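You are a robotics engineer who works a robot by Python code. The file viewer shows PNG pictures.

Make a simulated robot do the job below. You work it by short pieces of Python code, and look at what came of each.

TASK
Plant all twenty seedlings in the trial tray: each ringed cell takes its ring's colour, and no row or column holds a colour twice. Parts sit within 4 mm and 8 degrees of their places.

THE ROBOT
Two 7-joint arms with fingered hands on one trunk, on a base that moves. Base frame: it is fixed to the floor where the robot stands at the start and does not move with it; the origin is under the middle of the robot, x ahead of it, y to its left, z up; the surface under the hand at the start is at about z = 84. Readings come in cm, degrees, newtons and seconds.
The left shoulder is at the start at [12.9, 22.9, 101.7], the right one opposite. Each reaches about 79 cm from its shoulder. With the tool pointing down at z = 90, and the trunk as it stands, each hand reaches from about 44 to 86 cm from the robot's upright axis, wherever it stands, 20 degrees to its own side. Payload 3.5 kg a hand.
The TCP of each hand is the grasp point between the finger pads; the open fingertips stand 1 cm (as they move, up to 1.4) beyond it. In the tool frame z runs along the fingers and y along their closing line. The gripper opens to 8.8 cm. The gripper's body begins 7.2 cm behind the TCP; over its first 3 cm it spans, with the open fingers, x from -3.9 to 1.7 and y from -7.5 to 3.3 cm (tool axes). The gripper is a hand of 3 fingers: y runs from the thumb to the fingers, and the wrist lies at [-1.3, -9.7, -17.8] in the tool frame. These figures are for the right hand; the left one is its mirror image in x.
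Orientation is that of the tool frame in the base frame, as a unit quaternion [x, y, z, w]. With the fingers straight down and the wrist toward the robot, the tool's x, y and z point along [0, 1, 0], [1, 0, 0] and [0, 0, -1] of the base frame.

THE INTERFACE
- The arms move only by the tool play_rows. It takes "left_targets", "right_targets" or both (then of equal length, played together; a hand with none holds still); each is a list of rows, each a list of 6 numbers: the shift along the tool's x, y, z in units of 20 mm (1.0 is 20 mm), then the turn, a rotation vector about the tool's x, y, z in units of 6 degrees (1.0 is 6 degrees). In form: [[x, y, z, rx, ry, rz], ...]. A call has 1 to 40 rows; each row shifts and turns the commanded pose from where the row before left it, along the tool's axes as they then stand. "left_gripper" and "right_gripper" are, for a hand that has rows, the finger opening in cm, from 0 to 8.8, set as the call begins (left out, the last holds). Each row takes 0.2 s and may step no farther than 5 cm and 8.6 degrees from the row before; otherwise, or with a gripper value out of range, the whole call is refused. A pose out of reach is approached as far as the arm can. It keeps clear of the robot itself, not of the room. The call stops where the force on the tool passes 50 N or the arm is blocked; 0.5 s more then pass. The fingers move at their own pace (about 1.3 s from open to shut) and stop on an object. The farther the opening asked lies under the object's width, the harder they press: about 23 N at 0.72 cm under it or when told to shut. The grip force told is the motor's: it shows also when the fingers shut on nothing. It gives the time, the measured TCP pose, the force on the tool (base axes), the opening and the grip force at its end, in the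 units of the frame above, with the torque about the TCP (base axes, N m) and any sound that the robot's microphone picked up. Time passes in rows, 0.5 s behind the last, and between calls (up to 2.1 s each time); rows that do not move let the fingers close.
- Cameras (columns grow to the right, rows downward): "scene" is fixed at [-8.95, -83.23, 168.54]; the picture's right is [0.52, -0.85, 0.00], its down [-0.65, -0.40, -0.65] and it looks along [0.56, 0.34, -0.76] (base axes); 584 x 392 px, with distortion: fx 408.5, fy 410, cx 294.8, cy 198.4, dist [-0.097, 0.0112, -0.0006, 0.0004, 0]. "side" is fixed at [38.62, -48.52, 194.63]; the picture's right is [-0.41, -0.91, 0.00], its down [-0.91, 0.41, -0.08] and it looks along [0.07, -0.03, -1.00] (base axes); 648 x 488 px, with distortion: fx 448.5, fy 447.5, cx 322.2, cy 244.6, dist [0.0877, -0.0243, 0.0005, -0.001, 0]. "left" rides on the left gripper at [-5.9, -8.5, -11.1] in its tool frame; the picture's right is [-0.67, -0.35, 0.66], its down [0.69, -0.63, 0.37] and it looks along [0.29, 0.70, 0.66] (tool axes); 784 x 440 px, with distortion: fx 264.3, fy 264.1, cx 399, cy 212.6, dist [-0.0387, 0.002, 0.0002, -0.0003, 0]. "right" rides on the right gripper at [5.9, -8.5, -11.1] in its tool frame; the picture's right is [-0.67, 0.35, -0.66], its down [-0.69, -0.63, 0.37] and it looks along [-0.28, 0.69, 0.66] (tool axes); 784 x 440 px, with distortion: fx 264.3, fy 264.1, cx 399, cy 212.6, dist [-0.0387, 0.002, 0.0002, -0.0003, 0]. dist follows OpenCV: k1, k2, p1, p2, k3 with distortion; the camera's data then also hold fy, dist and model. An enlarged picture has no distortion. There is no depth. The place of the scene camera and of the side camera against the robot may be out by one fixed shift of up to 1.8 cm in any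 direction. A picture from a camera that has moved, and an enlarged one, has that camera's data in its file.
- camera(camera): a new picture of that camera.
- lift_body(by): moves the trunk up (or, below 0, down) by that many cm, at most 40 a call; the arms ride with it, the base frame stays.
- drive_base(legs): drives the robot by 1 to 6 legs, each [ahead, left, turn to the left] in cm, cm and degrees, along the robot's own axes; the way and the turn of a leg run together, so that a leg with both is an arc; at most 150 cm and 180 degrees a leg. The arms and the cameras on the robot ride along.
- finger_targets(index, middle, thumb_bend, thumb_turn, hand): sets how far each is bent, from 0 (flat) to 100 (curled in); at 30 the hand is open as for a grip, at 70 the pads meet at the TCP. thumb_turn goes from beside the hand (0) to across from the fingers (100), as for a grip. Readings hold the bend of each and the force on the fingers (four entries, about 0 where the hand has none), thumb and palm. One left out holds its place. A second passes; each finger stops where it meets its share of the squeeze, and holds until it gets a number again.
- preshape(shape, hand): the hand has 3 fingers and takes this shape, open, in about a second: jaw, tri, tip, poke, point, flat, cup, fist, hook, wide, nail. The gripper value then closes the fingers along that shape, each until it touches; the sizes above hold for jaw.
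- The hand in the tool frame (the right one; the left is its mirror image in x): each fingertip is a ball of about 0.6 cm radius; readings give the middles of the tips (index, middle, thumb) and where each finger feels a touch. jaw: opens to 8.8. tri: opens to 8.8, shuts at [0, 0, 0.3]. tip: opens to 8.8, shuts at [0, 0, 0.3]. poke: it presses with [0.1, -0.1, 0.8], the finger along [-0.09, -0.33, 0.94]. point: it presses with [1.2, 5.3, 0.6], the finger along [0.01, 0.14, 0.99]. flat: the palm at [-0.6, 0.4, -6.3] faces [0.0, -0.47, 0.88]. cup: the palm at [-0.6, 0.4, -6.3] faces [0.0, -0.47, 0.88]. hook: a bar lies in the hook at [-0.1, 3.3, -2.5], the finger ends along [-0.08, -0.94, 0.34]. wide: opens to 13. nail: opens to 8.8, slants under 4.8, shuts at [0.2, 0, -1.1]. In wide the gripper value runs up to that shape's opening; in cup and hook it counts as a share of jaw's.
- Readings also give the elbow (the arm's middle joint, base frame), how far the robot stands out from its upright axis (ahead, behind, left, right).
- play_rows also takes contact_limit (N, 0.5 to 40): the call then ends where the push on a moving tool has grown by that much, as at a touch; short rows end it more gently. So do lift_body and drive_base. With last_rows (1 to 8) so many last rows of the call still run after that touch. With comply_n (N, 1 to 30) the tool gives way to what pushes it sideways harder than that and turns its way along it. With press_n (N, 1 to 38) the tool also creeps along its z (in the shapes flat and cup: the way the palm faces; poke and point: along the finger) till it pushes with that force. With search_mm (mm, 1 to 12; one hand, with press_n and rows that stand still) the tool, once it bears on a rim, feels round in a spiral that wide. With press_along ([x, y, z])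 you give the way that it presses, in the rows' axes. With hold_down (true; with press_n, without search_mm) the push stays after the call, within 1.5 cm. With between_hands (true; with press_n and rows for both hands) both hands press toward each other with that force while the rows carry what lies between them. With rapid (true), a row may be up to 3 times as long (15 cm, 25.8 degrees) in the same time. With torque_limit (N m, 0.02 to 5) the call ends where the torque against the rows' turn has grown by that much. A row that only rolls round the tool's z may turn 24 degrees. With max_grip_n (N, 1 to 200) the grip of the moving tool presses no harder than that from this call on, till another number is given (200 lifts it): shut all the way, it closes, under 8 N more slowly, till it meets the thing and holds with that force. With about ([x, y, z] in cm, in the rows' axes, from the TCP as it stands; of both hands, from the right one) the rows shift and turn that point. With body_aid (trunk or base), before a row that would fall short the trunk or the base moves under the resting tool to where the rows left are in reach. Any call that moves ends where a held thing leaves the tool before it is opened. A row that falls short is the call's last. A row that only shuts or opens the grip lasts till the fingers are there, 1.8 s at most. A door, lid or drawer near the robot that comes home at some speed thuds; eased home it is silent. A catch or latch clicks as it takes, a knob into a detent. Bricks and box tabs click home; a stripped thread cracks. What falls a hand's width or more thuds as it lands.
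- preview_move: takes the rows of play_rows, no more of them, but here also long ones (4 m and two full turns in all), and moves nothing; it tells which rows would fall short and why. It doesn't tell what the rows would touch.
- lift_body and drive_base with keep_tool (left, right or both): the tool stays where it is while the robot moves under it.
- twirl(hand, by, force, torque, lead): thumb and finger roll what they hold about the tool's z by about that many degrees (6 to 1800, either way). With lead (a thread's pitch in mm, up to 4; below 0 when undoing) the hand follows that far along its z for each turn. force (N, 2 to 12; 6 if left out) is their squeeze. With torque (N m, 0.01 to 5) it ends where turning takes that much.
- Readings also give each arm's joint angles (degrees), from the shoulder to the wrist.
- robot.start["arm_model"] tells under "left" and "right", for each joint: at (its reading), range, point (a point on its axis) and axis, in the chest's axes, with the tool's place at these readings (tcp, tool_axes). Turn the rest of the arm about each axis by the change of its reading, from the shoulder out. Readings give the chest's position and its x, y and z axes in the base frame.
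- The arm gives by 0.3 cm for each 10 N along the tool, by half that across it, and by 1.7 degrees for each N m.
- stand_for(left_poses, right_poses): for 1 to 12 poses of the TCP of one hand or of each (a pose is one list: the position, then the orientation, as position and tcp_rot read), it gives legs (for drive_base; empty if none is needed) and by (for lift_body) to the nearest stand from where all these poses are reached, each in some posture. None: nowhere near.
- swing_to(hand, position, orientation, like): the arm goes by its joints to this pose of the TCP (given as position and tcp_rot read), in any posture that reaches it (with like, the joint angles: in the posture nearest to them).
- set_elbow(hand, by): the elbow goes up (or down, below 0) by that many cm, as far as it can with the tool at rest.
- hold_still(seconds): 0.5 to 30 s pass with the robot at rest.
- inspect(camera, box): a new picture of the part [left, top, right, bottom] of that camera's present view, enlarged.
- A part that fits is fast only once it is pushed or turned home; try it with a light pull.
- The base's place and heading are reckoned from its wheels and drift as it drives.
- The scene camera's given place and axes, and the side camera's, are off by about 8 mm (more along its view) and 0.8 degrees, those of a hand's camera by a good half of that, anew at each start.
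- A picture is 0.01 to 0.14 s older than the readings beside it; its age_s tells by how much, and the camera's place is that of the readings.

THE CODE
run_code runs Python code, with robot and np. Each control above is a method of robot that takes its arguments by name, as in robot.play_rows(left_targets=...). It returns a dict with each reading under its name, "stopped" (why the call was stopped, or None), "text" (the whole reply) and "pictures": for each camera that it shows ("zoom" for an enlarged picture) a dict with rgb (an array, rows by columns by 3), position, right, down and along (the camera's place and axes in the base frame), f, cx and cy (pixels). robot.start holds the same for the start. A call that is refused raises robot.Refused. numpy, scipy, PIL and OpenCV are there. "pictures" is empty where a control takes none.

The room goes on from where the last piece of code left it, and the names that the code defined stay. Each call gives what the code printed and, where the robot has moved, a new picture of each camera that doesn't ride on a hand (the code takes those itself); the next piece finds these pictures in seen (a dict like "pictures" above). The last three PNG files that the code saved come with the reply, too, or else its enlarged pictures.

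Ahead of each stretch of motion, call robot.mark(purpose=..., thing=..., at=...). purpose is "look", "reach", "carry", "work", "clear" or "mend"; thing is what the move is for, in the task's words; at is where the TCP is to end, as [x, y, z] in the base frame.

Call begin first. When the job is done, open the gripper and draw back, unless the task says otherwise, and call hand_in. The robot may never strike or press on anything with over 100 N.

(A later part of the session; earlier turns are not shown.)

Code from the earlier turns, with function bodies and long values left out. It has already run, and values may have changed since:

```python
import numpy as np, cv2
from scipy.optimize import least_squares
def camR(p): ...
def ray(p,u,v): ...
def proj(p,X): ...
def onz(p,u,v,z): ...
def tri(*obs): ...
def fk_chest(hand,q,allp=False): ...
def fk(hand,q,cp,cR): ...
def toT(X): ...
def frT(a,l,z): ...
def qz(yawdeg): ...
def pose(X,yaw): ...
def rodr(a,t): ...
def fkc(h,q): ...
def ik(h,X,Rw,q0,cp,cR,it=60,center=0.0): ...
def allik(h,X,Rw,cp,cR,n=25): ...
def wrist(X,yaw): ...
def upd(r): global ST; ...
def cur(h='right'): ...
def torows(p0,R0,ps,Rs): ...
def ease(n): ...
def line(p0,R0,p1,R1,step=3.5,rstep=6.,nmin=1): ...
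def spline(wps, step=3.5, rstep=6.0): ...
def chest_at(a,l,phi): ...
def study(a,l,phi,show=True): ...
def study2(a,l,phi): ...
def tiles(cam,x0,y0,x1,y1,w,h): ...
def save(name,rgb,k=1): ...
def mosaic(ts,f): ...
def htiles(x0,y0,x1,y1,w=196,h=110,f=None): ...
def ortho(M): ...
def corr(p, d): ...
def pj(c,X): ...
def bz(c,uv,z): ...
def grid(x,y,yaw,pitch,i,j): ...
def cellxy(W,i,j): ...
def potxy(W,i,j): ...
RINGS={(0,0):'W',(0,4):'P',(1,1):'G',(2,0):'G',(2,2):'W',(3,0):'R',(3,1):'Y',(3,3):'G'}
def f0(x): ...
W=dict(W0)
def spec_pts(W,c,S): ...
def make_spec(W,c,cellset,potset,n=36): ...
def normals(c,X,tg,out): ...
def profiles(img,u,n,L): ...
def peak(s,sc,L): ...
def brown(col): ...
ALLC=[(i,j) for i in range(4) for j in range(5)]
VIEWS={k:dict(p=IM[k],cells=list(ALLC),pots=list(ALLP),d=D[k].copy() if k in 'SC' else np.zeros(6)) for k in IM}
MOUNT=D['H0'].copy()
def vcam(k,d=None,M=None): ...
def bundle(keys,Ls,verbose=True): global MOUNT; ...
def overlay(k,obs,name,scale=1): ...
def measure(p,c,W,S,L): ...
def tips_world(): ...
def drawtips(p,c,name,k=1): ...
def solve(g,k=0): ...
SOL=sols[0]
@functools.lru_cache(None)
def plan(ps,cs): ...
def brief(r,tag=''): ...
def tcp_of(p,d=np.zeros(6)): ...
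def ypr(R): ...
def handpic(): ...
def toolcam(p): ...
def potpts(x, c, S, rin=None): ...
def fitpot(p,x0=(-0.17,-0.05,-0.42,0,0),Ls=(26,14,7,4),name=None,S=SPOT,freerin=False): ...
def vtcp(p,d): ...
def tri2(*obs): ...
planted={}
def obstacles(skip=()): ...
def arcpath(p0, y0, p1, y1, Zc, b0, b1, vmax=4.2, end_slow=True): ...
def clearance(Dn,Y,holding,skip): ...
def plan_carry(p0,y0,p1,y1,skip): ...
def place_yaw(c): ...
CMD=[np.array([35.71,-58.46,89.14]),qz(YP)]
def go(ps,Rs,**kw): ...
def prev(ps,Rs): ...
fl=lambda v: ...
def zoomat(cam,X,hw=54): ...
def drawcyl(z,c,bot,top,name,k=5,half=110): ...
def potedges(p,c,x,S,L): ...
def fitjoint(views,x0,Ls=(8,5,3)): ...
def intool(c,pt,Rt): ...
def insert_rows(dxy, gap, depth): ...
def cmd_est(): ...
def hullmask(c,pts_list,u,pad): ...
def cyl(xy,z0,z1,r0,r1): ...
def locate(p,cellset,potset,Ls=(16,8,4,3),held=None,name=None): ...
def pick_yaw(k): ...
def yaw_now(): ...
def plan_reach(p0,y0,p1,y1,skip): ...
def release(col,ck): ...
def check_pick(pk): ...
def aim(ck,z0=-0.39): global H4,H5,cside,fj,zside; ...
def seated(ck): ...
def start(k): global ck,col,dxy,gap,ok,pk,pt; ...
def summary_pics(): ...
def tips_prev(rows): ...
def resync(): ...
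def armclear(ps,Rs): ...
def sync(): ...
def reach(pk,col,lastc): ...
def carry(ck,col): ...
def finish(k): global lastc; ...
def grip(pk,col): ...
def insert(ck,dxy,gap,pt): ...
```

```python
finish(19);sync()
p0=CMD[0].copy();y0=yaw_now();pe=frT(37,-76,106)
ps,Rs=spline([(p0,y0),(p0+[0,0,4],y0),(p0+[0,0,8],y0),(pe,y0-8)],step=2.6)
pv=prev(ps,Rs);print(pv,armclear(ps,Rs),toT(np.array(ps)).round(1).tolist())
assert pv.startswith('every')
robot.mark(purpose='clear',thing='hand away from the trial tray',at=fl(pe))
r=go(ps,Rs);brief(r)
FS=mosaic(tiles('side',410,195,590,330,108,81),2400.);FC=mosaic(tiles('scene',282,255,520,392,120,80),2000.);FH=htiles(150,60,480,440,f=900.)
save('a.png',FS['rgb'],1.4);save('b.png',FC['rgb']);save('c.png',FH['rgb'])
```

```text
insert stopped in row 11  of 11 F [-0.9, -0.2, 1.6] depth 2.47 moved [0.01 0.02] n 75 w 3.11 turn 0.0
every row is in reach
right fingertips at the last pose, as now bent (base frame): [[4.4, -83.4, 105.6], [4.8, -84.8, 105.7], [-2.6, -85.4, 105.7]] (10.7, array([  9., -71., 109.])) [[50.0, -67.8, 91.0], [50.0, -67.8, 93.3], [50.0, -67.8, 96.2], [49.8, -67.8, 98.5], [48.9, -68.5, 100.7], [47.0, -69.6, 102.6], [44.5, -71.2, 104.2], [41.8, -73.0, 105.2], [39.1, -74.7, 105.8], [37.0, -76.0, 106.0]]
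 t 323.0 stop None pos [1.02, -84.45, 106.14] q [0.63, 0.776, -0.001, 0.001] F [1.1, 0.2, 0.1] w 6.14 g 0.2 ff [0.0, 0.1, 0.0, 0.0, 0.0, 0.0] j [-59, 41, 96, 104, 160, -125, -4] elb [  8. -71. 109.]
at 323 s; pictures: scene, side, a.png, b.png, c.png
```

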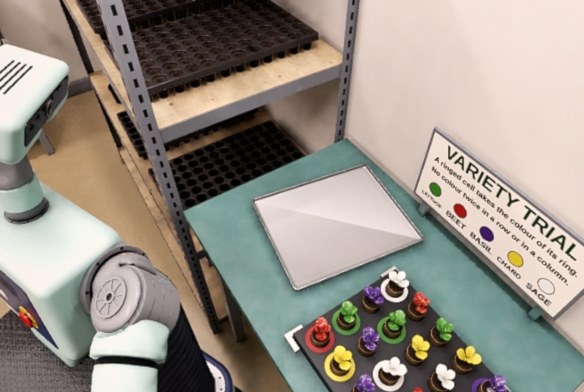

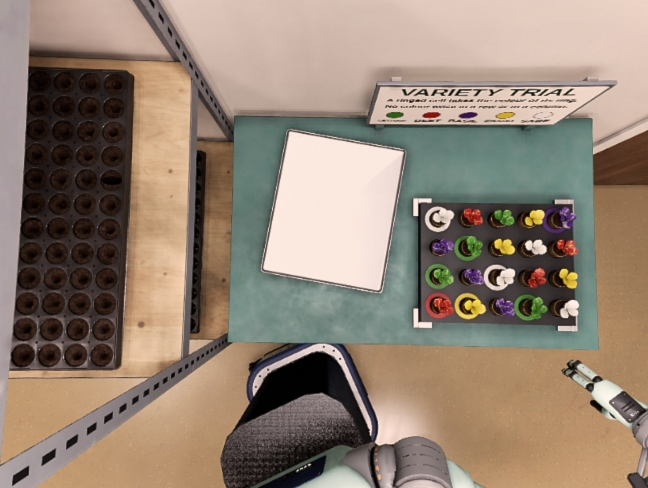

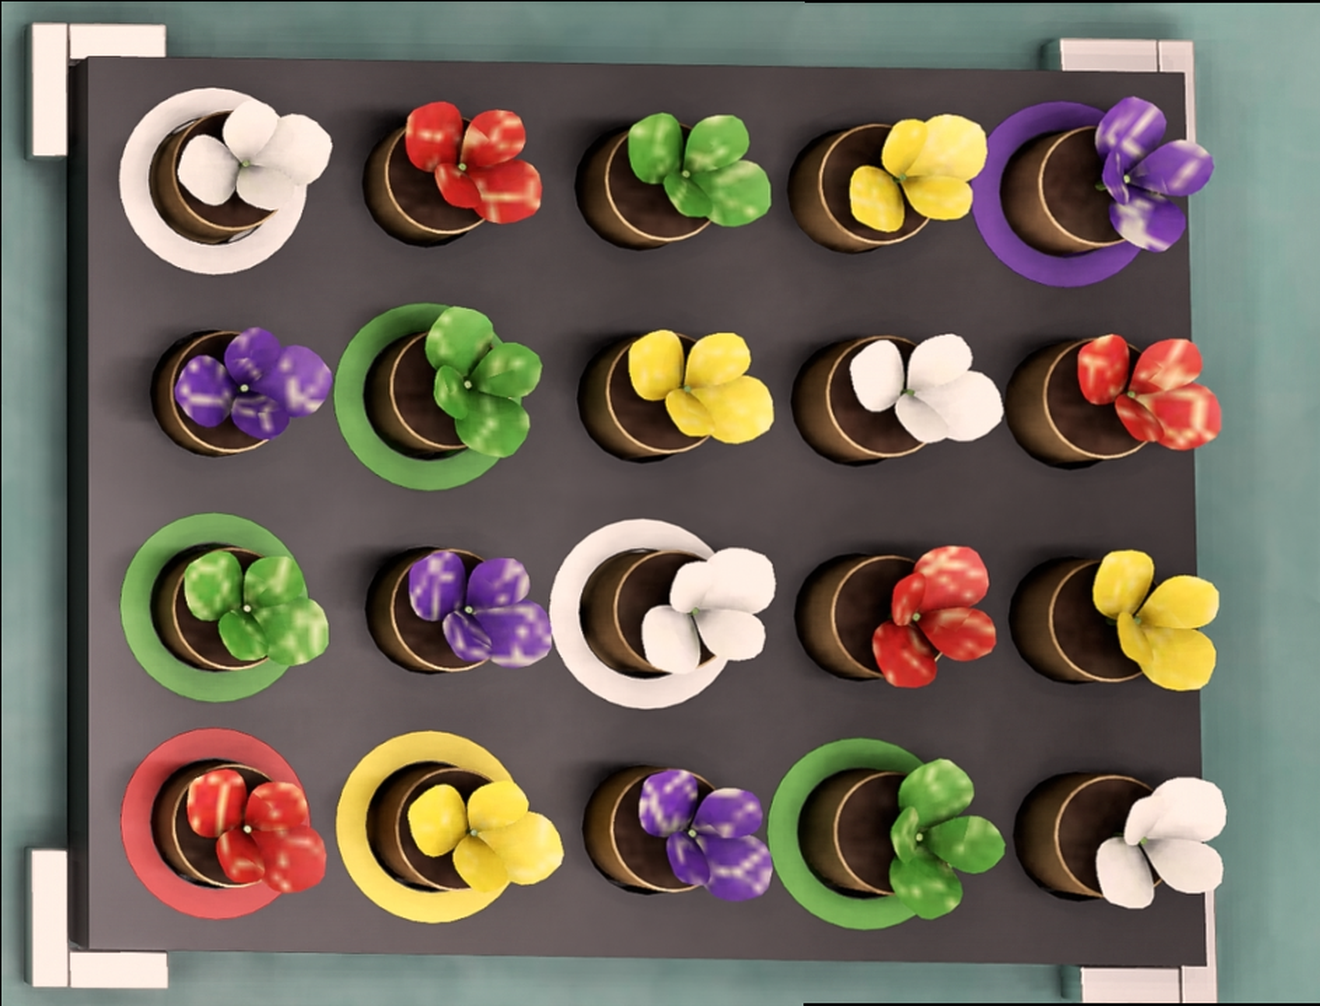

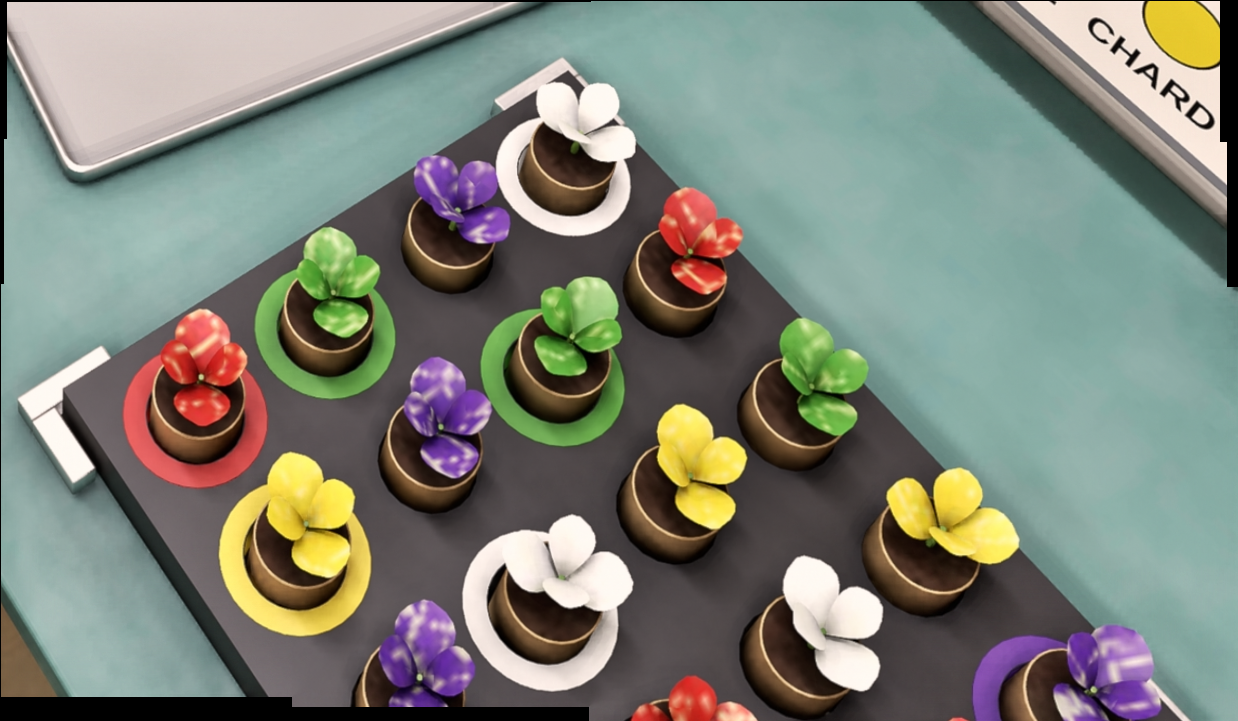

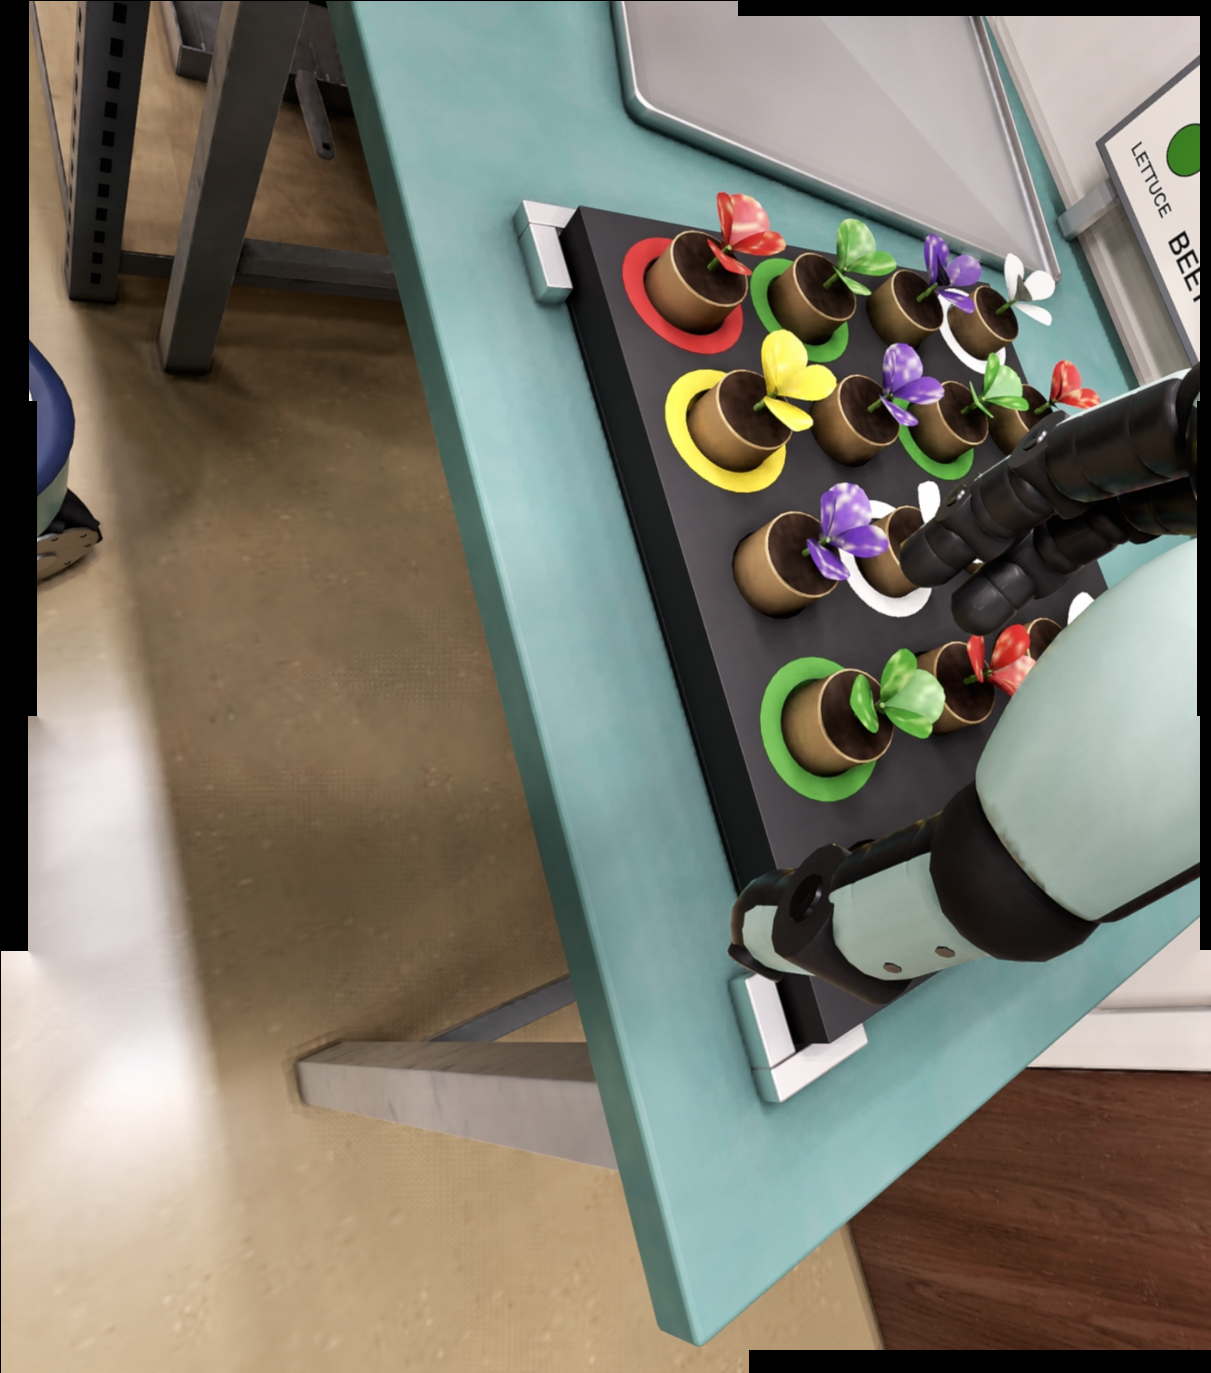

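```python
dH,n,me=locate(FH,ALLC,[]);print('hand view',n,me)
cams=[(FS,corr(FS,VIEWS['S']['d'])),(FC,corr(FC,VIEWS['C']['d'])),(FH,corr(FH,MOUNT+dH))]
S=np.array([[2,a,0] for a in np.linspace(-1.7,1.7,41)]);Rw=qz(0)
for i in range(4):
    row=[]
    for j in range(5):
        pw=np.r_[cellxy(W,i,j),W['pz']+W['ph']];x=np.zeros(5);cs=[intool(c,pw,Rw) for p,c in cams]
        for L in (6,3):
            ob=[potedges(p,c,x,S,L) for (p,_),c in zip(cams,cs)];use=[(c,o) for c,o in zip(cs,ob) if len(o[0])>=12]
            f=lambda y:np.concatenate([np.sum((pj(c,potpts(np.r_[y,0,0],c,o[0])[0])-o[1])*o[2],1) for c,o in use]+[[y[2]*(1 if len(use)>1 else 100)]])
            x[:3]=least_squares(f,x[:3],loss='soft_l1',f_scale=.7).x
        row.append(f"{planted[i,j]} off {np.hypot(*x[:2])*10:.1f}mm dz {-x[2]*10:+.1f} ({len(use)}v)")
    print(' | '.join(row))
G=[[planted[i,j] for j in range(5)] for i in range(4)]
print(G==SOL,all(len(set(r))==5 for r in G),all(len({G[i][j] for i in range(4)})==4 for j in range(5)),all(G[i][j]==c for (i,j),c in RINGS.items()))
print('rim above cell floor',W['pz']+W['ph']-(W['cz']-W['hd']))
S_,m,n=measure(FS,cams[0][1],W,np.array([s for s in make_spec(W,cams[0][1],list(RINGS),[]) if s[0]==0]),5)
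print('tray shift px',np.median(np.abs(np.sum((pj(cams[0][1],spec_pts(W,cams[0][1],S_)[0])-m)*n,1))))
```

```text
hand view 127 0.18
W off 0.8mm dz +1.5 (3v) | R off 1.1mm dz +1.2 (2v) | G off 0.5mm dz +1.2 (2v) | Y off 1.0mm dz +1.4 (2v) | P off 0.1mm dz +1.6 (2v)
P off 0.9mm dz +1.4 (3v) | G off 1.2mm dz +1.4 (3v) | Y off 1.1mm dz +1.2 (2v) | W off 1.0mm dz +1.5 (3v) | R off 1.7mm dz -0.0 (1v)
G off 0.4mm dz +1.2 (3v) | P off 0.3mm dz +1.2 (3v) | W off 1.5mm dz +1.2 (3v) | R off 0.8mm dz +1.3 (2v) | Y off 1.0mm dz +0.0 (1v)
R off 0.7mm dz +1.2 (3v) | Y off 1.2mm dz +1.3 (3v) | P off 1.6mm dz +1.2 (3v) | G off 1.4mm dz +1.1 (2v) | W off 1.7mm dz +0.0 (1v)
True True True True
rim above cell floor 4.863248916532299
tray shift px 0.3216372182523749
at 323 s; pictures: none, as the robot has not moved
```

Request:
hand_in()

```text
Handed in.
```

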